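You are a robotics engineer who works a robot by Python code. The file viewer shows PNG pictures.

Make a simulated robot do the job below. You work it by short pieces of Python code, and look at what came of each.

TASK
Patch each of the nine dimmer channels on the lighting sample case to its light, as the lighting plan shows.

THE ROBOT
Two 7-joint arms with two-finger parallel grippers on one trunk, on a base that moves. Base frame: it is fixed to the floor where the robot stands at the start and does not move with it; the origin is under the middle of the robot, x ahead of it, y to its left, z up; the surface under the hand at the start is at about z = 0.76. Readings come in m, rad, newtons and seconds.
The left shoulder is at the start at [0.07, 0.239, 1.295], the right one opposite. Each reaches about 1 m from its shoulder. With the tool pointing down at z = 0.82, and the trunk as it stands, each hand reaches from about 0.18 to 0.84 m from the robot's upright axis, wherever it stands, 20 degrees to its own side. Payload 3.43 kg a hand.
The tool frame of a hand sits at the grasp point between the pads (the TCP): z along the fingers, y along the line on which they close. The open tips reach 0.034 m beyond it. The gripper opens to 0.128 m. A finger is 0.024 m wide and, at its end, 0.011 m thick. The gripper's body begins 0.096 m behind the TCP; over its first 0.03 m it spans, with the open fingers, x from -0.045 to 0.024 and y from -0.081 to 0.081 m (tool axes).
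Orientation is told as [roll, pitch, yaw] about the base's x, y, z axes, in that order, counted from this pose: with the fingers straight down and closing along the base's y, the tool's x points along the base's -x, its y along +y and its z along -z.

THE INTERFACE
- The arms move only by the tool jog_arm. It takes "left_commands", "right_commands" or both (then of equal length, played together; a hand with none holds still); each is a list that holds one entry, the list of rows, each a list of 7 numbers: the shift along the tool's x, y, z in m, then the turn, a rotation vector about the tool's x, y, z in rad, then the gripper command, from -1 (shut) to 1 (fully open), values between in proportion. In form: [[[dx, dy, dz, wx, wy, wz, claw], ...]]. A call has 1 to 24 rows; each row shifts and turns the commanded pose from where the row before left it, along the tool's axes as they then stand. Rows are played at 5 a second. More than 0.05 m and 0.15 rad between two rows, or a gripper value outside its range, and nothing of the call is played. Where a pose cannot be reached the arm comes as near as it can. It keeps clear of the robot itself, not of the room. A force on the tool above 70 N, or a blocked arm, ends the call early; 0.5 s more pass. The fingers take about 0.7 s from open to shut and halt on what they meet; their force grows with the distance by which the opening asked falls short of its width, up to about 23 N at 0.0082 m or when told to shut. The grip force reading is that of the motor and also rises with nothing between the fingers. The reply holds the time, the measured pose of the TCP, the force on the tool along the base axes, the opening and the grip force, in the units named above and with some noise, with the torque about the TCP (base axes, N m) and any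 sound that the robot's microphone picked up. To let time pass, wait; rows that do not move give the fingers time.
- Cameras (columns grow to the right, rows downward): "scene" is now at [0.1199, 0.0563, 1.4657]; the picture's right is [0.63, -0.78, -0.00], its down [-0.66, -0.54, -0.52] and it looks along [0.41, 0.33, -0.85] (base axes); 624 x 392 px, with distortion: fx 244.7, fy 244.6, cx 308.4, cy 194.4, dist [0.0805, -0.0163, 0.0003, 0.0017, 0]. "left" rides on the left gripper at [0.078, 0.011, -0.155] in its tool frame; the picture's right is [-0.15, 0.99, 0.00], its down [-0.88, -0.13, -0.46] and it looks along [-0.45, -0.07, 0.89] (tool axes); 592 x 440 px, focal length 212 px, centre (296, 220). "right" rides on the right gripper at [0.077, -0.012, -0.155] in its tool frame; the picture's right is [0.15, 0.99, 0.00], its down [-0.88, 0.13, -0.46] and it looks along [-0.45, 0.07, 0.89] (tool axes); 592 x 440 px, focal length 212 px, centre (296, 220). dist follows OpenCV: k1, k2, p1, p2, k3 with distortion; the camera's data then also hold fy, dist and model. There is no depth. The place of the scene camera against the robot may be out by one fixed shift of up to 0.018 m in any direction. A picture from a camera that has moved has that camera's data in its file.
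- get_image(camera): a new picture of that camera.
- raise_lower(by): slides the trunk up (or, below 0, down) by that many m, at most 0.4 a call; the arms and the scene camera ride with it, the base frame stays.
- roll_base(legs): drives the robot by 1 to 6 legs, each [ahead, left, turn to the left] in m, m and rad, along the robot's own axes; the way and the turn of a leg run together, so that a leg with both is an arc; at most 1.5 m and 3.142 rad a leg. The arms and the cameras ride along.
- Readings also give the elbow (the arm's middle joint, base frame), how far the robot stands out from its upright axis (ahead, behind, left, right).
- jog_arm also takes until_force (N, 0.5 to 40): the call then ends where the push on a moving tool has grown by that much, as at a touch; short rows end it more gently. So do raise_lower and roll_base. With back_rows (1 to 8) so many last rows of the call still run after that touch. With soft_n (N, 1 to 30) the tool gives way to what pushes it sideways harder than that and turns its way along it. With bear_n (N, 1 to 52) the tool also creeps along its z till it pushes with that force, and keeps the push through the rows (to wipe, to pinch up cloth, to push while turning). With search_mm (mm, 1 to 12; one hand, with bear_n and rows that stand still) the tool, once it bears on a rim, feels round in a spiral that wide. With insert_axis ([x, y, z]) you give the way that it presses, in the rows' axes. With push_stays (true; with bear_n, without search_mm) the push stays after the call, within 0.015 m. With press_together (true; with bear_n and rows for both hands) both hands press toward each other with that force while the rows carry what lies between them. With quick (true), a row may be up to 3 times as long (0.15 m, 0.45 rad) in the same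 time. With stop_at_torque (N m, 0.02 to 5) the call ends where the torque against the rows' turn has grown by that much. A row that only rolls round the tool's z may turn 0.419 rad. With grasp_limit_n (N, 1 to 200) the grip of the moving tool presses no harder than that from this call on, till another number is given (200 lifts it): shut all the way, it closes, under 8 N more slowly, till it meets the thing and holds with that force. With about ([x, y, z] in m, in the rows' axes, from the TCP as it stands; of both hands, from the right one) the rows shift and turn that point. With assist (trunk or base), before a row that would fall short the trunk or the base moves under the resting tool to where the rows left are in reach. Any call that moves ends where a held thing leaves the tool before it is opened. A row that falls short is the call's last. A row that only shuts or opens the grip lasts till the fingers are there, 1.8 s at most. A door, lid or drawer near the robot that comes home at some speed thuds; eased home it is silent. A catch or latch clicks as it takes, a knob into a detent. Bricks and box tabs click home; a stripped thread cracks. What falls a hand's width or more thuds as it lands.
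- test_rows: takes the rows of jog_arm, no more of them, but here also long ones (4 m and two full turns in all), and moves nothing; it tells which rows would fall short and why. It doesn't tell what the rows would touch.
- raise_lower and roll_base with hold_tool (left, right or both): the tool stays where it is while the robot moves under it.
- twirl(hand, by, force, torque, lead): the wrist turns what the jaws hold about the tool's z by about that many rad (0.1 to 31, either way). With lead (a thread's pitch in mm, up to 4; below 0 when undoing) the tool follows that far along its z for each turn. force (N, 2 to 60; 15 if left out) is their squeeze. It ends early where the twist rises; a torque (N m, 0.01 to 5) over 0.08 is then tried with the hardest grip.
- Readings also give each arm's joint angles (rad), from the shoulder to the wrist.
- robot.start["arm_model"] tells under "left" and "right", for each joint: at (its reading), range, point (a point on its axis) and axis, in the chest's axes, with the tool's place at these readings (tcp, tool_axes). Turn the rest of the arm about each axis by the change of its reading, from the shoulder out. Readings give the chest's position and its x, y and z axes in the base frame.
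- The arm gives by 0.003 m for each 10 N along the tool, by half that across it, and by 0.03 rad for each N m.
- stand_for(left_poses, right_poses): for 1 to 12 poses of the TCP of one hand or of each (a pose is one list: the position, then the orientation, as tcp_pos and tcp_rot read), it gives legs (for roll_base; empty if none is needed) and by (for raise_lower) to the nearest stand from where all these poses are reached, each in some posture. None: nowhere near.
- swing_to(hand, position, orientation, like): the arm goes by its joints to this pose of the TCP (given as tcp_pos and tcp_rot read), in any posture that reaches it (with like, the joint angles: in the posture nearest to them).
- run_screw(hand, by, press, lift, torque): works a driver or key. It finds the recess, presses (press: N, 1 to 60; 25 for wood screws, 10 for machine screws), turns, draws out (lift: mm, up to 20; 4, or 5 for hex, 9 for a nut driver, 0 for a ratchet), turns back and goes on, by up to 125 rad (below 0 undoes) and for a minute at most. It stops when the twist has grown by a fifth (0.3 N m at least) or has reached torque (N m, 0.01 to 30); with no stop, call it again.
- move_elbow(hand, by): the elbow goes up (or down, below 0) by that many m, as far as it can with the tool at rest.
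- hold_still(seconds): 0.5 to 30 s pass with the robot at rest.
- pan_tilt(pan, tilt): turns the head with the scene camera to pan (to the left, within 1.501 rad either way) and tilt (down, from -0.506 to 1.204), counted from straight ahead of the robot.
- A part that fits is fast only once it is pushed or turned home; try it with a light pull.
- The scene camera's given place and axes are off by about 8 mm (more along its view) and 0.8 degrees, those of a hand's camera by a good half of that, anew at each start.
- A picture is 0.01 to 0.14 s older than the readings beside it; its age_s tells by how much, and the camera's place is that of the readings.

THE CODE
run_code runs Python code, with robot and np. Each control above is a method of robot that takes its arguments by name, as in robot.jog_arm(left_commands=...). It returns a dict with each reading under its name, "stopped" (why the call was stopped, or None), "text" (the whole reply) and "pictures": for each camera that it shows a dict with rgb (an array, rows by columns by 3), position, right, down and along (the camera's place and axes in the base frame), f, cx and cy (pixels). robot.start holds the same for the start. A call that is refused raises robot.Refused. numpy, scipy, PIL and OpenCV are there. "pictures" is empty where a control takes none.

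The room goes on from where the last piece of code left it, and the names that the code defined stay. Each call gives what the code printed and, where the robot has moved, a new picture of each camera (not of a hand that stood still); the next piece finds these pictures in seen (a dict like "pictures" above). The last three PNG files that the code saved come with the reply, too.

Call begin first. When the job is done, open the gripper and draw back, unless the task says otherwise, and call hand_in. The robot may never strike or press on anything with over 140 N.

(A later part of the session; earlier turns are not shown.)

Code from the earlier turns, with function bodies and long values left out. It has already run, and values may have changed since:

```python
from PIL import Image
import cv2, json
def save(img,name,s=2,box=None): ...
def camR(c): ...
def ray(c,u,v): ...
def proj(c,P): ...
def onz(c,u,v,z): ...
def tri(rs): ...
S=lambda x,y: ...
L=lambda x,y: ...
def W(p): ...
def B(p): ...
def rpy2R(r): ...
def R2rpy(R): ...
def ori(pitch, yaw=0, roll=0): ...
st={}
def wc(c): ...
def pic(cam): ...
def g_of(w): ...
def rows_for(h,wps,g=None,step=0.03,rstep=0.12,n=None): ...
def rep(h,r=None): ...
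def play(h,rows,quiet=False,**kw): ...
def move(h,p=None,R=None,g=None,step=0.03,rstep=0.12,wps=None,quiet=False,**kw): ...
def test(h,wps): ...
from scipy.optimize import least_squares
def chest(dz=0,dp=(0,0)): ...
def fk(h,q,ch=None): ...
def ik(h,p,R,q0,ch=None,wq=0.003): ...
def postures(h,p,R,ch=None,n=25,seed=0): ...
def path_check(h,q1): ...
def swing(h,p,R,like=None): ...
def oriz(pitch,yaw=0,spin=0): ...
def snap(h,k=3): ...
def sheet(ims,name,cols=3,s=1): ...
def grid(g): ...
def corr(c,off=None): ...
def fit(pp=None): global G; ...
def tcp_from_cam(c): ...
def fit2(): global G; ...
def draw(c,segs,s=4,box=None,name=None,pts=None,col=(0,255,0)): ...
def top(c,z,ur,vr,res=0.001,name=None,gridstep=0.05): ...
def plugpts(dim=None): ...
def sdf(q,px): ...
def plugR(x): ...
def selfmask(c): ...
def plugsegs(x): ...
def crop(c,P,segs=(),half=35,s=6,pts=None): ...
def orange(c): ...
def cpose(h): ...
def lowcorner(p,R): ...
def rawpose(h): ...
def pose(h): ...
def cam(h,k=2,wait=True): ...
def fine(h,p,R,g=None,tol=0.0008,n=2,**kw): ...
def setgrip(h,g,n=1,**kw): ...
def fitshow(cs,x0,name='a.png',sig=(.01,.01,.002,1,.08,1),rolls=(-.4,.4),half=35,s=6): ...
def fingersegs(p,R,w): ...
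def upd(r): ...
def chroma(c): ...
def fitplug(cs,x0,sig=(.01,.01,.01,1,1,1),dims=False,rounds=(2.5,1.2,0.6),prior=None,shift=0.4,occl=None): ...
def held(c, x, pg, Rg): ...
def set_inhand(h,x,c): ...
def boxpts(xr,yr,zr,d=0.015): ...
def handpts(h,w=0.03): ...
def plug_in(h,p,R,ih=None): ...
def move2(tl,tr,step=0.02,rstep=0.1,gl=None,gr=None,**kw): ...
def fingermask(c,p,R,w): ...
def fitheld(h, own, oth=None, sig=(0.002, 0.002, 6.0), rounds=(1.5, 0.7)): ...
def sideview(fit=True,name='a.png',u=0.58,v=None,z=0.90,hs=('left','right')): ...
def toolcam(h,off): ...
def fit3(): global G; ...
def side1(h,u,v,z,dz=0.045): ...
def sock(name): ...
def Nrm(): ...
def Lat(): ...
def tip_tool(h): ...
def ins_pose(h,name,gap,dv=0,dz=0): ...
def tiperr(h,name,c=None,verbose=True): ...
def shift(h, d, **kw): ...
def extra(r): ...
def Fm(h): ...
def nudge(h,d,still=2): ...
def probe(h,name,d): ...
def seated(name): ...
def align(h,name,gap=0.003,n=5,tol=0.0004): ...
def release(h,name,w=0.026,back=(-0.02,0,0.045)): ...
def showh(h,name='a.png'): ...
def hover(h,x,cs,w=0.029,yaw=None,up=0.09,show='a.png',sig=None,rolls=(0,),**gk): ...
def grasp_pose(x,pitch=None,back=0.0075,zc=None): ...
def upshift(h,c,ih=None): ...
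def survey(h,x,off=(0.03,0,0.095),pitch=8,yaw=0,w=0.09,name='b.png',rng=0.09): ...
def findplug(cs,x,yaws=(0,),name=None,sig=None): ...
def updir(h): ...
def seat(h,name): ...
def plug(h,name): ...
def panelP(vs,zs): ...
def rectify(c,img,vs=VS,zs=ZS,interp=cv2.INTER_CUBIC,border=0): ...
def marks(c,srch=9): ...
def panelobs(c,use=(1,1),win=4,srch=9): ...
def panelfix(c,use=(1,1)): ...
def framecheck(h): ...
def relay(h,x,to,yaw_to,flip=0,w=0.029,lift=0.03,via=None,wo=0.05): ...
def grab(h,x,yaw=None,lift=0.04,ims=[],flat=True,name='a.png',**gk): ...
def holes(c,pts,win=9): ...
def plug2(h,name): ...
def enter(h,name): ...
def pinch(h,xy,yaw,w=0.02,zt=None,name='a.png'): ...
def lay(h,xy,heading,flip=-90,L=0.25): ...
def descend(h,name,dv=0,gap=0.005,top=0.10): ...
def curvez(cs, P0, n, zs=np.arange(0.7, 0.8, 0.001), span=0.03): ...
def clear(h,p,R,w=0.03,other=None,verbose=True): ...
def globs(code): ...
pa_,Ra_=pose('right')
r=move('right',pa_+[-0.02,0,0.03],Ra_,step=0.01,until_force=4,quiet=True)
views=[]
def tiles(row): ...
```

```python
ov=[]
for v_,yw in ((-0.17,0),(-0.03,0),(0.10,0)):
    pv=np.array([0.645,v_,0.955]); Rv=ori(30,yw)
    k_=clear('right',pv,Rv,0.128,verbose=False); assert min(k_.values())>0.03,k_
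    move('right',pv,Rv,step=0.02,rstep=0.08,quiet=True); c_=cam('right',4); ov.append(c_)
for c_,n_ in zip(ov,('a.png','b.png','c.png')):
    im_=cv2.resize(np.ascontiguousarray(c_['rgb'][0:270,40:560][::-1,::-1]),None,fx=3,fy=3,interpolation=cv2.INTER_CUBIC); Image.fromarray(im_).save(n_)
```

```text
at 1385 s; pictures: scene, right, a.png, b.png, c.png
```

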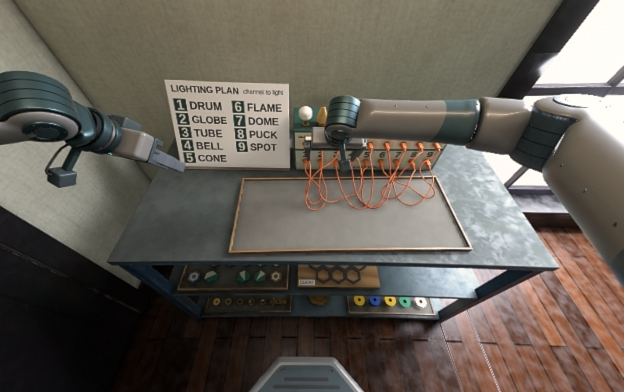

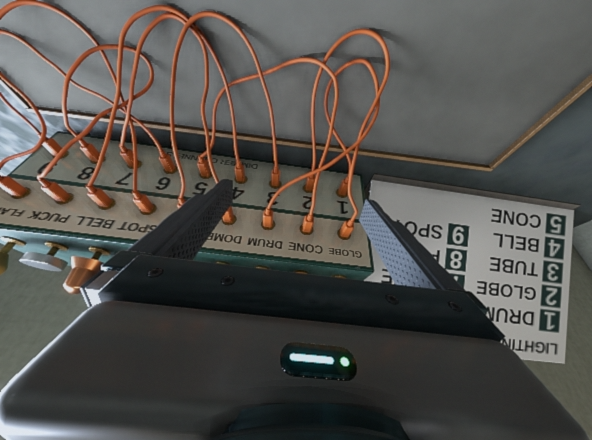

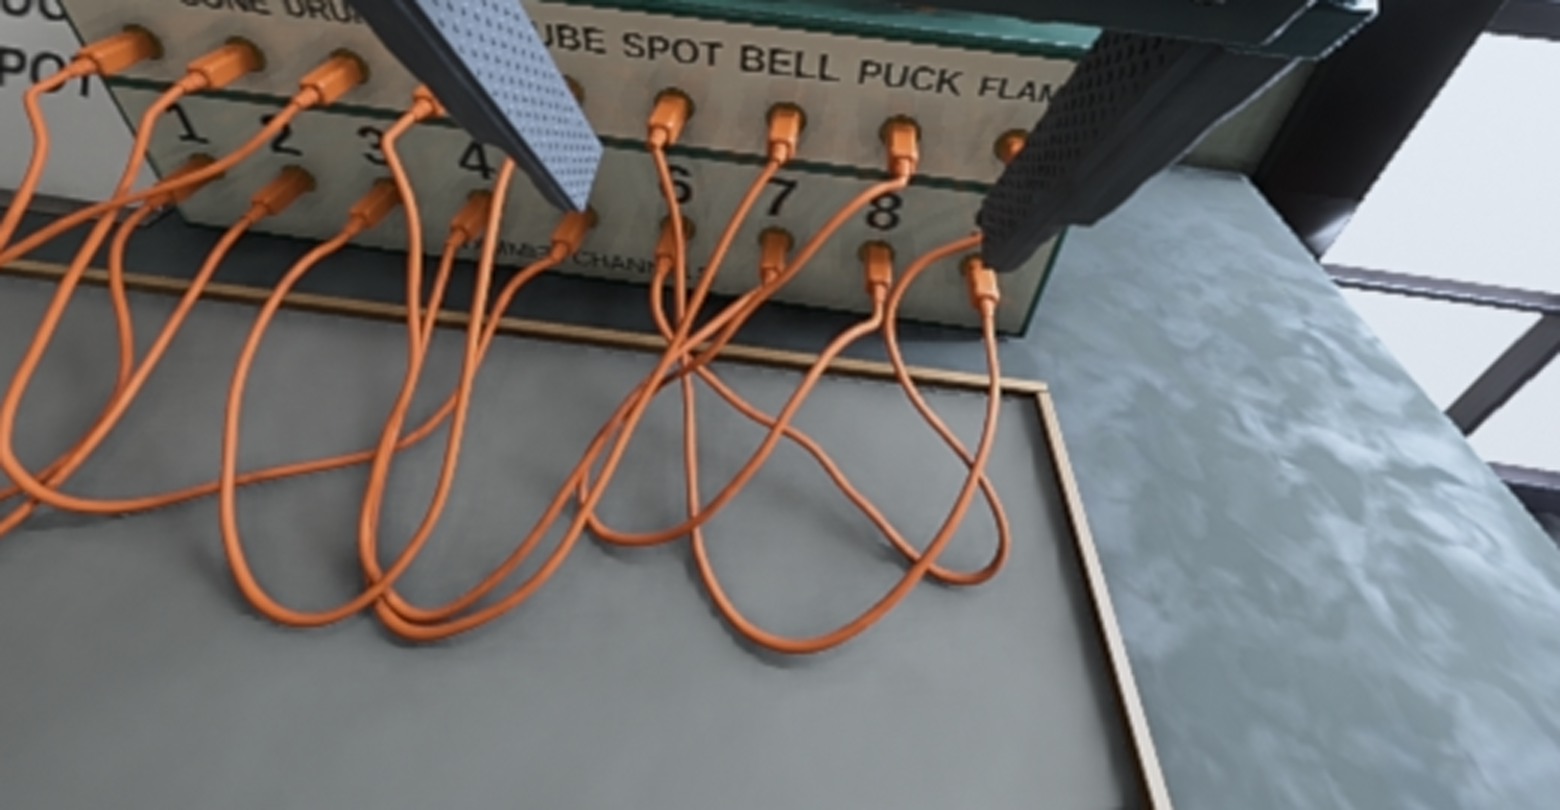

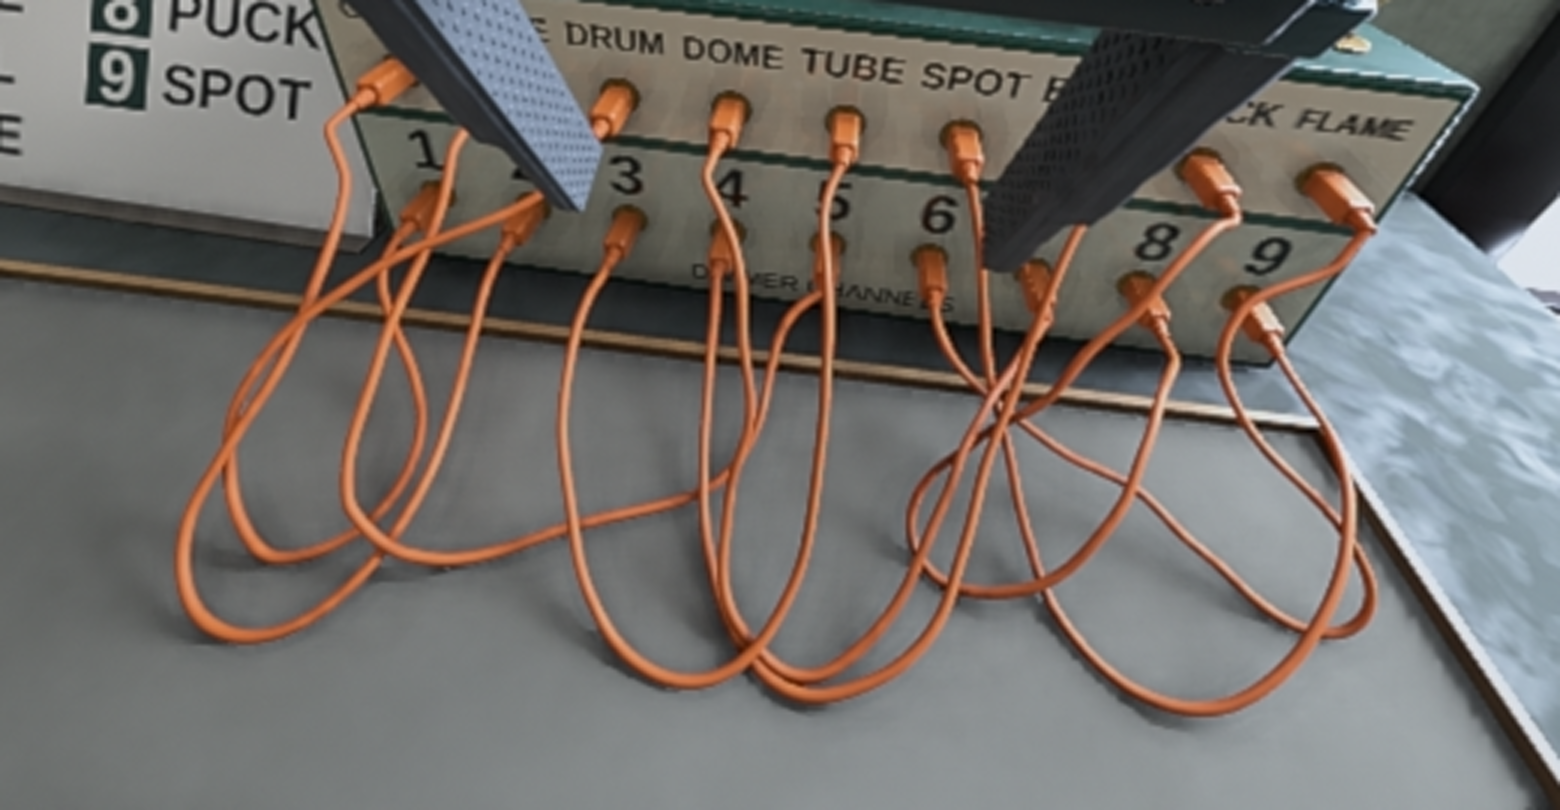

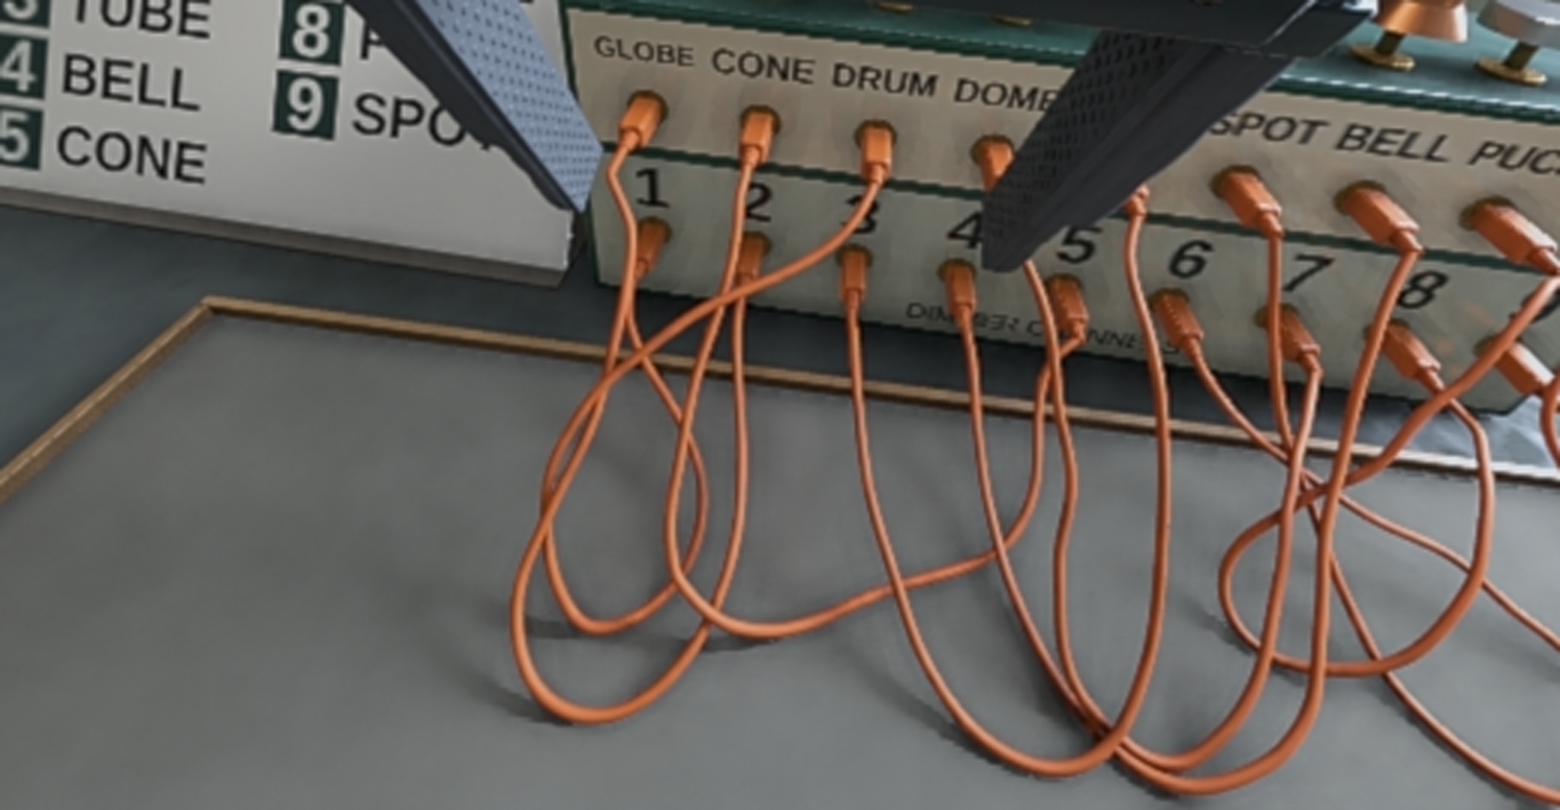

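```python
move('right',wps=[(np.array([0.56,0.05,1.03]),ori(25,0)),(np.array([0.42,-0.15,1.08]),ori(25,10))],g=1,step=0.025)
move('left',np.array([0.42,0.50,1.08]),ori(25,-10),g=1,step=0.025)
r=upd(robot.hold_still(seconds=5)); print(extra(r), st['left_gripper_width'],st['right_gripper_width'])
sc_=np.mean([pic('scene')['rgb'].astype(float) for i in range(4)],0).astype(np.uint8)
save(sc_,'a.png',4,(150,65,490,265))
save(robot.start['pictures']['scene']['rgb'],'b.png',2)
```

```text
right pos [ 0.4196 -0.154   1.0817] z [ 0.4214  0.0744 -0.9038] y [-0.1702  0.9854  0.0018] F [-0.1 -0.4 -0.1] w 0.1278 gf 0.1 elbow [ 0.167 -0.475  1.295]
left pos [0.421  0.5016 1.0797] z [ 0.4187 -0.0757 -0.905 ] y [ 0.1719  0.9851 -0.0029] F [ 0.3 -0.6  0.6] w 0.1279 gf 0.2 elbow [0.142 0.811 1.313]
[] 0.1279 0.1278
at 1396 s; pictures: scene, right, left, a.png, b.png
```

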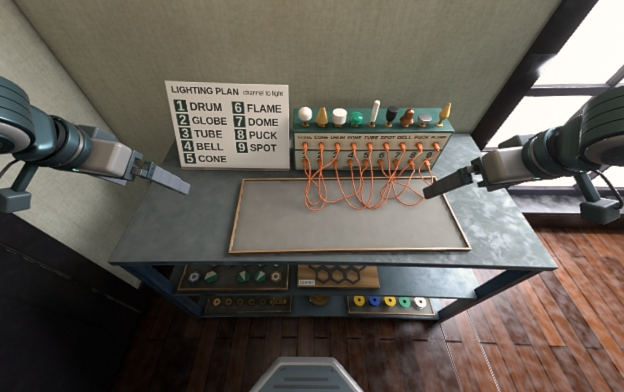

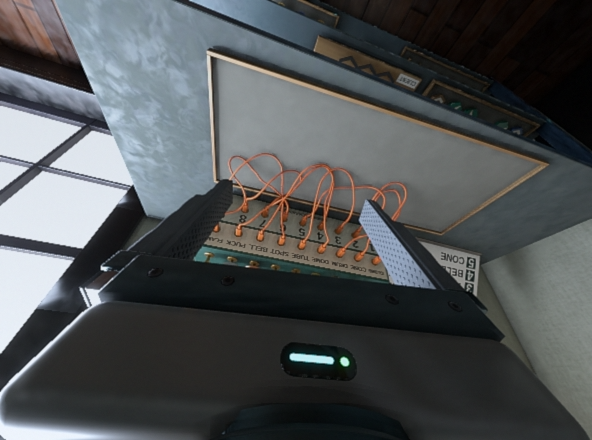

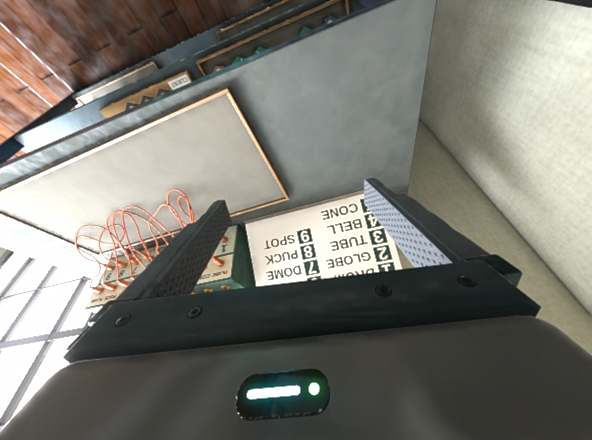

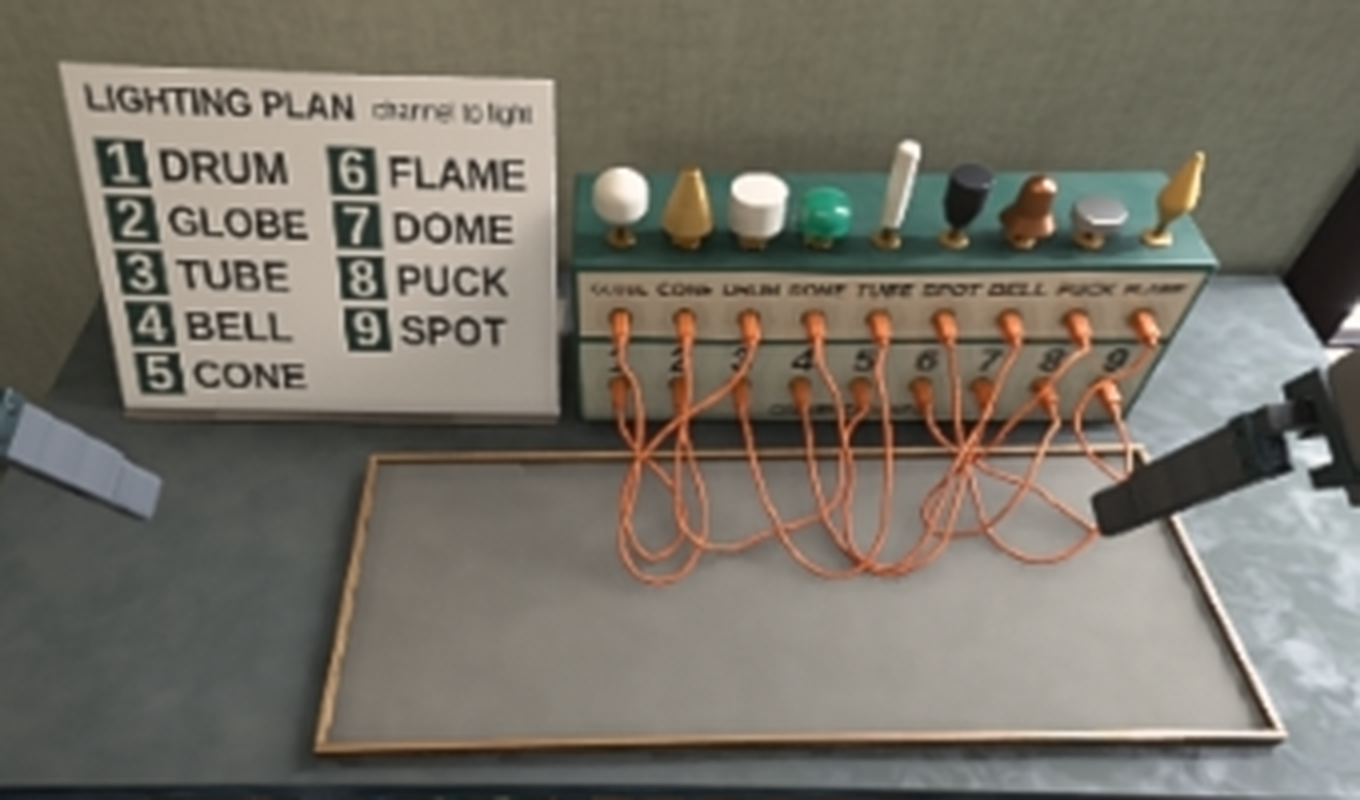

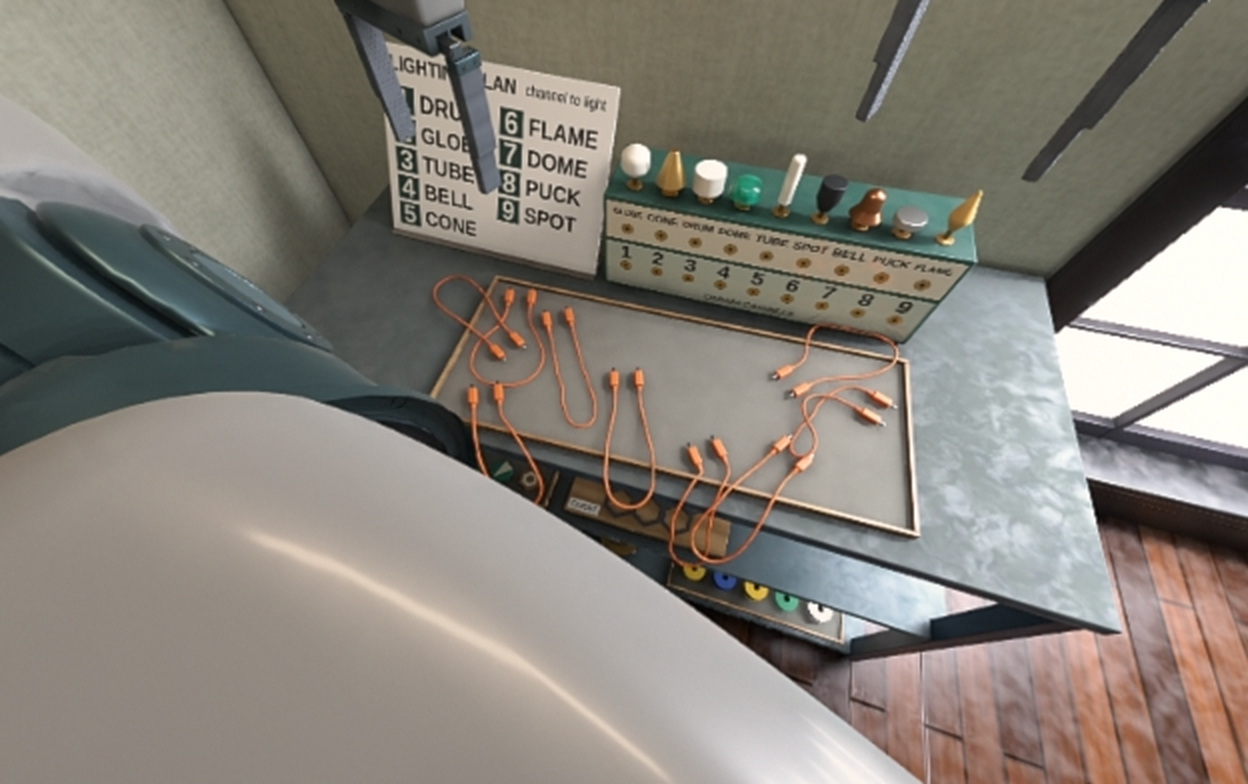

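Request:
hand_in()

```text
Handed in.
```

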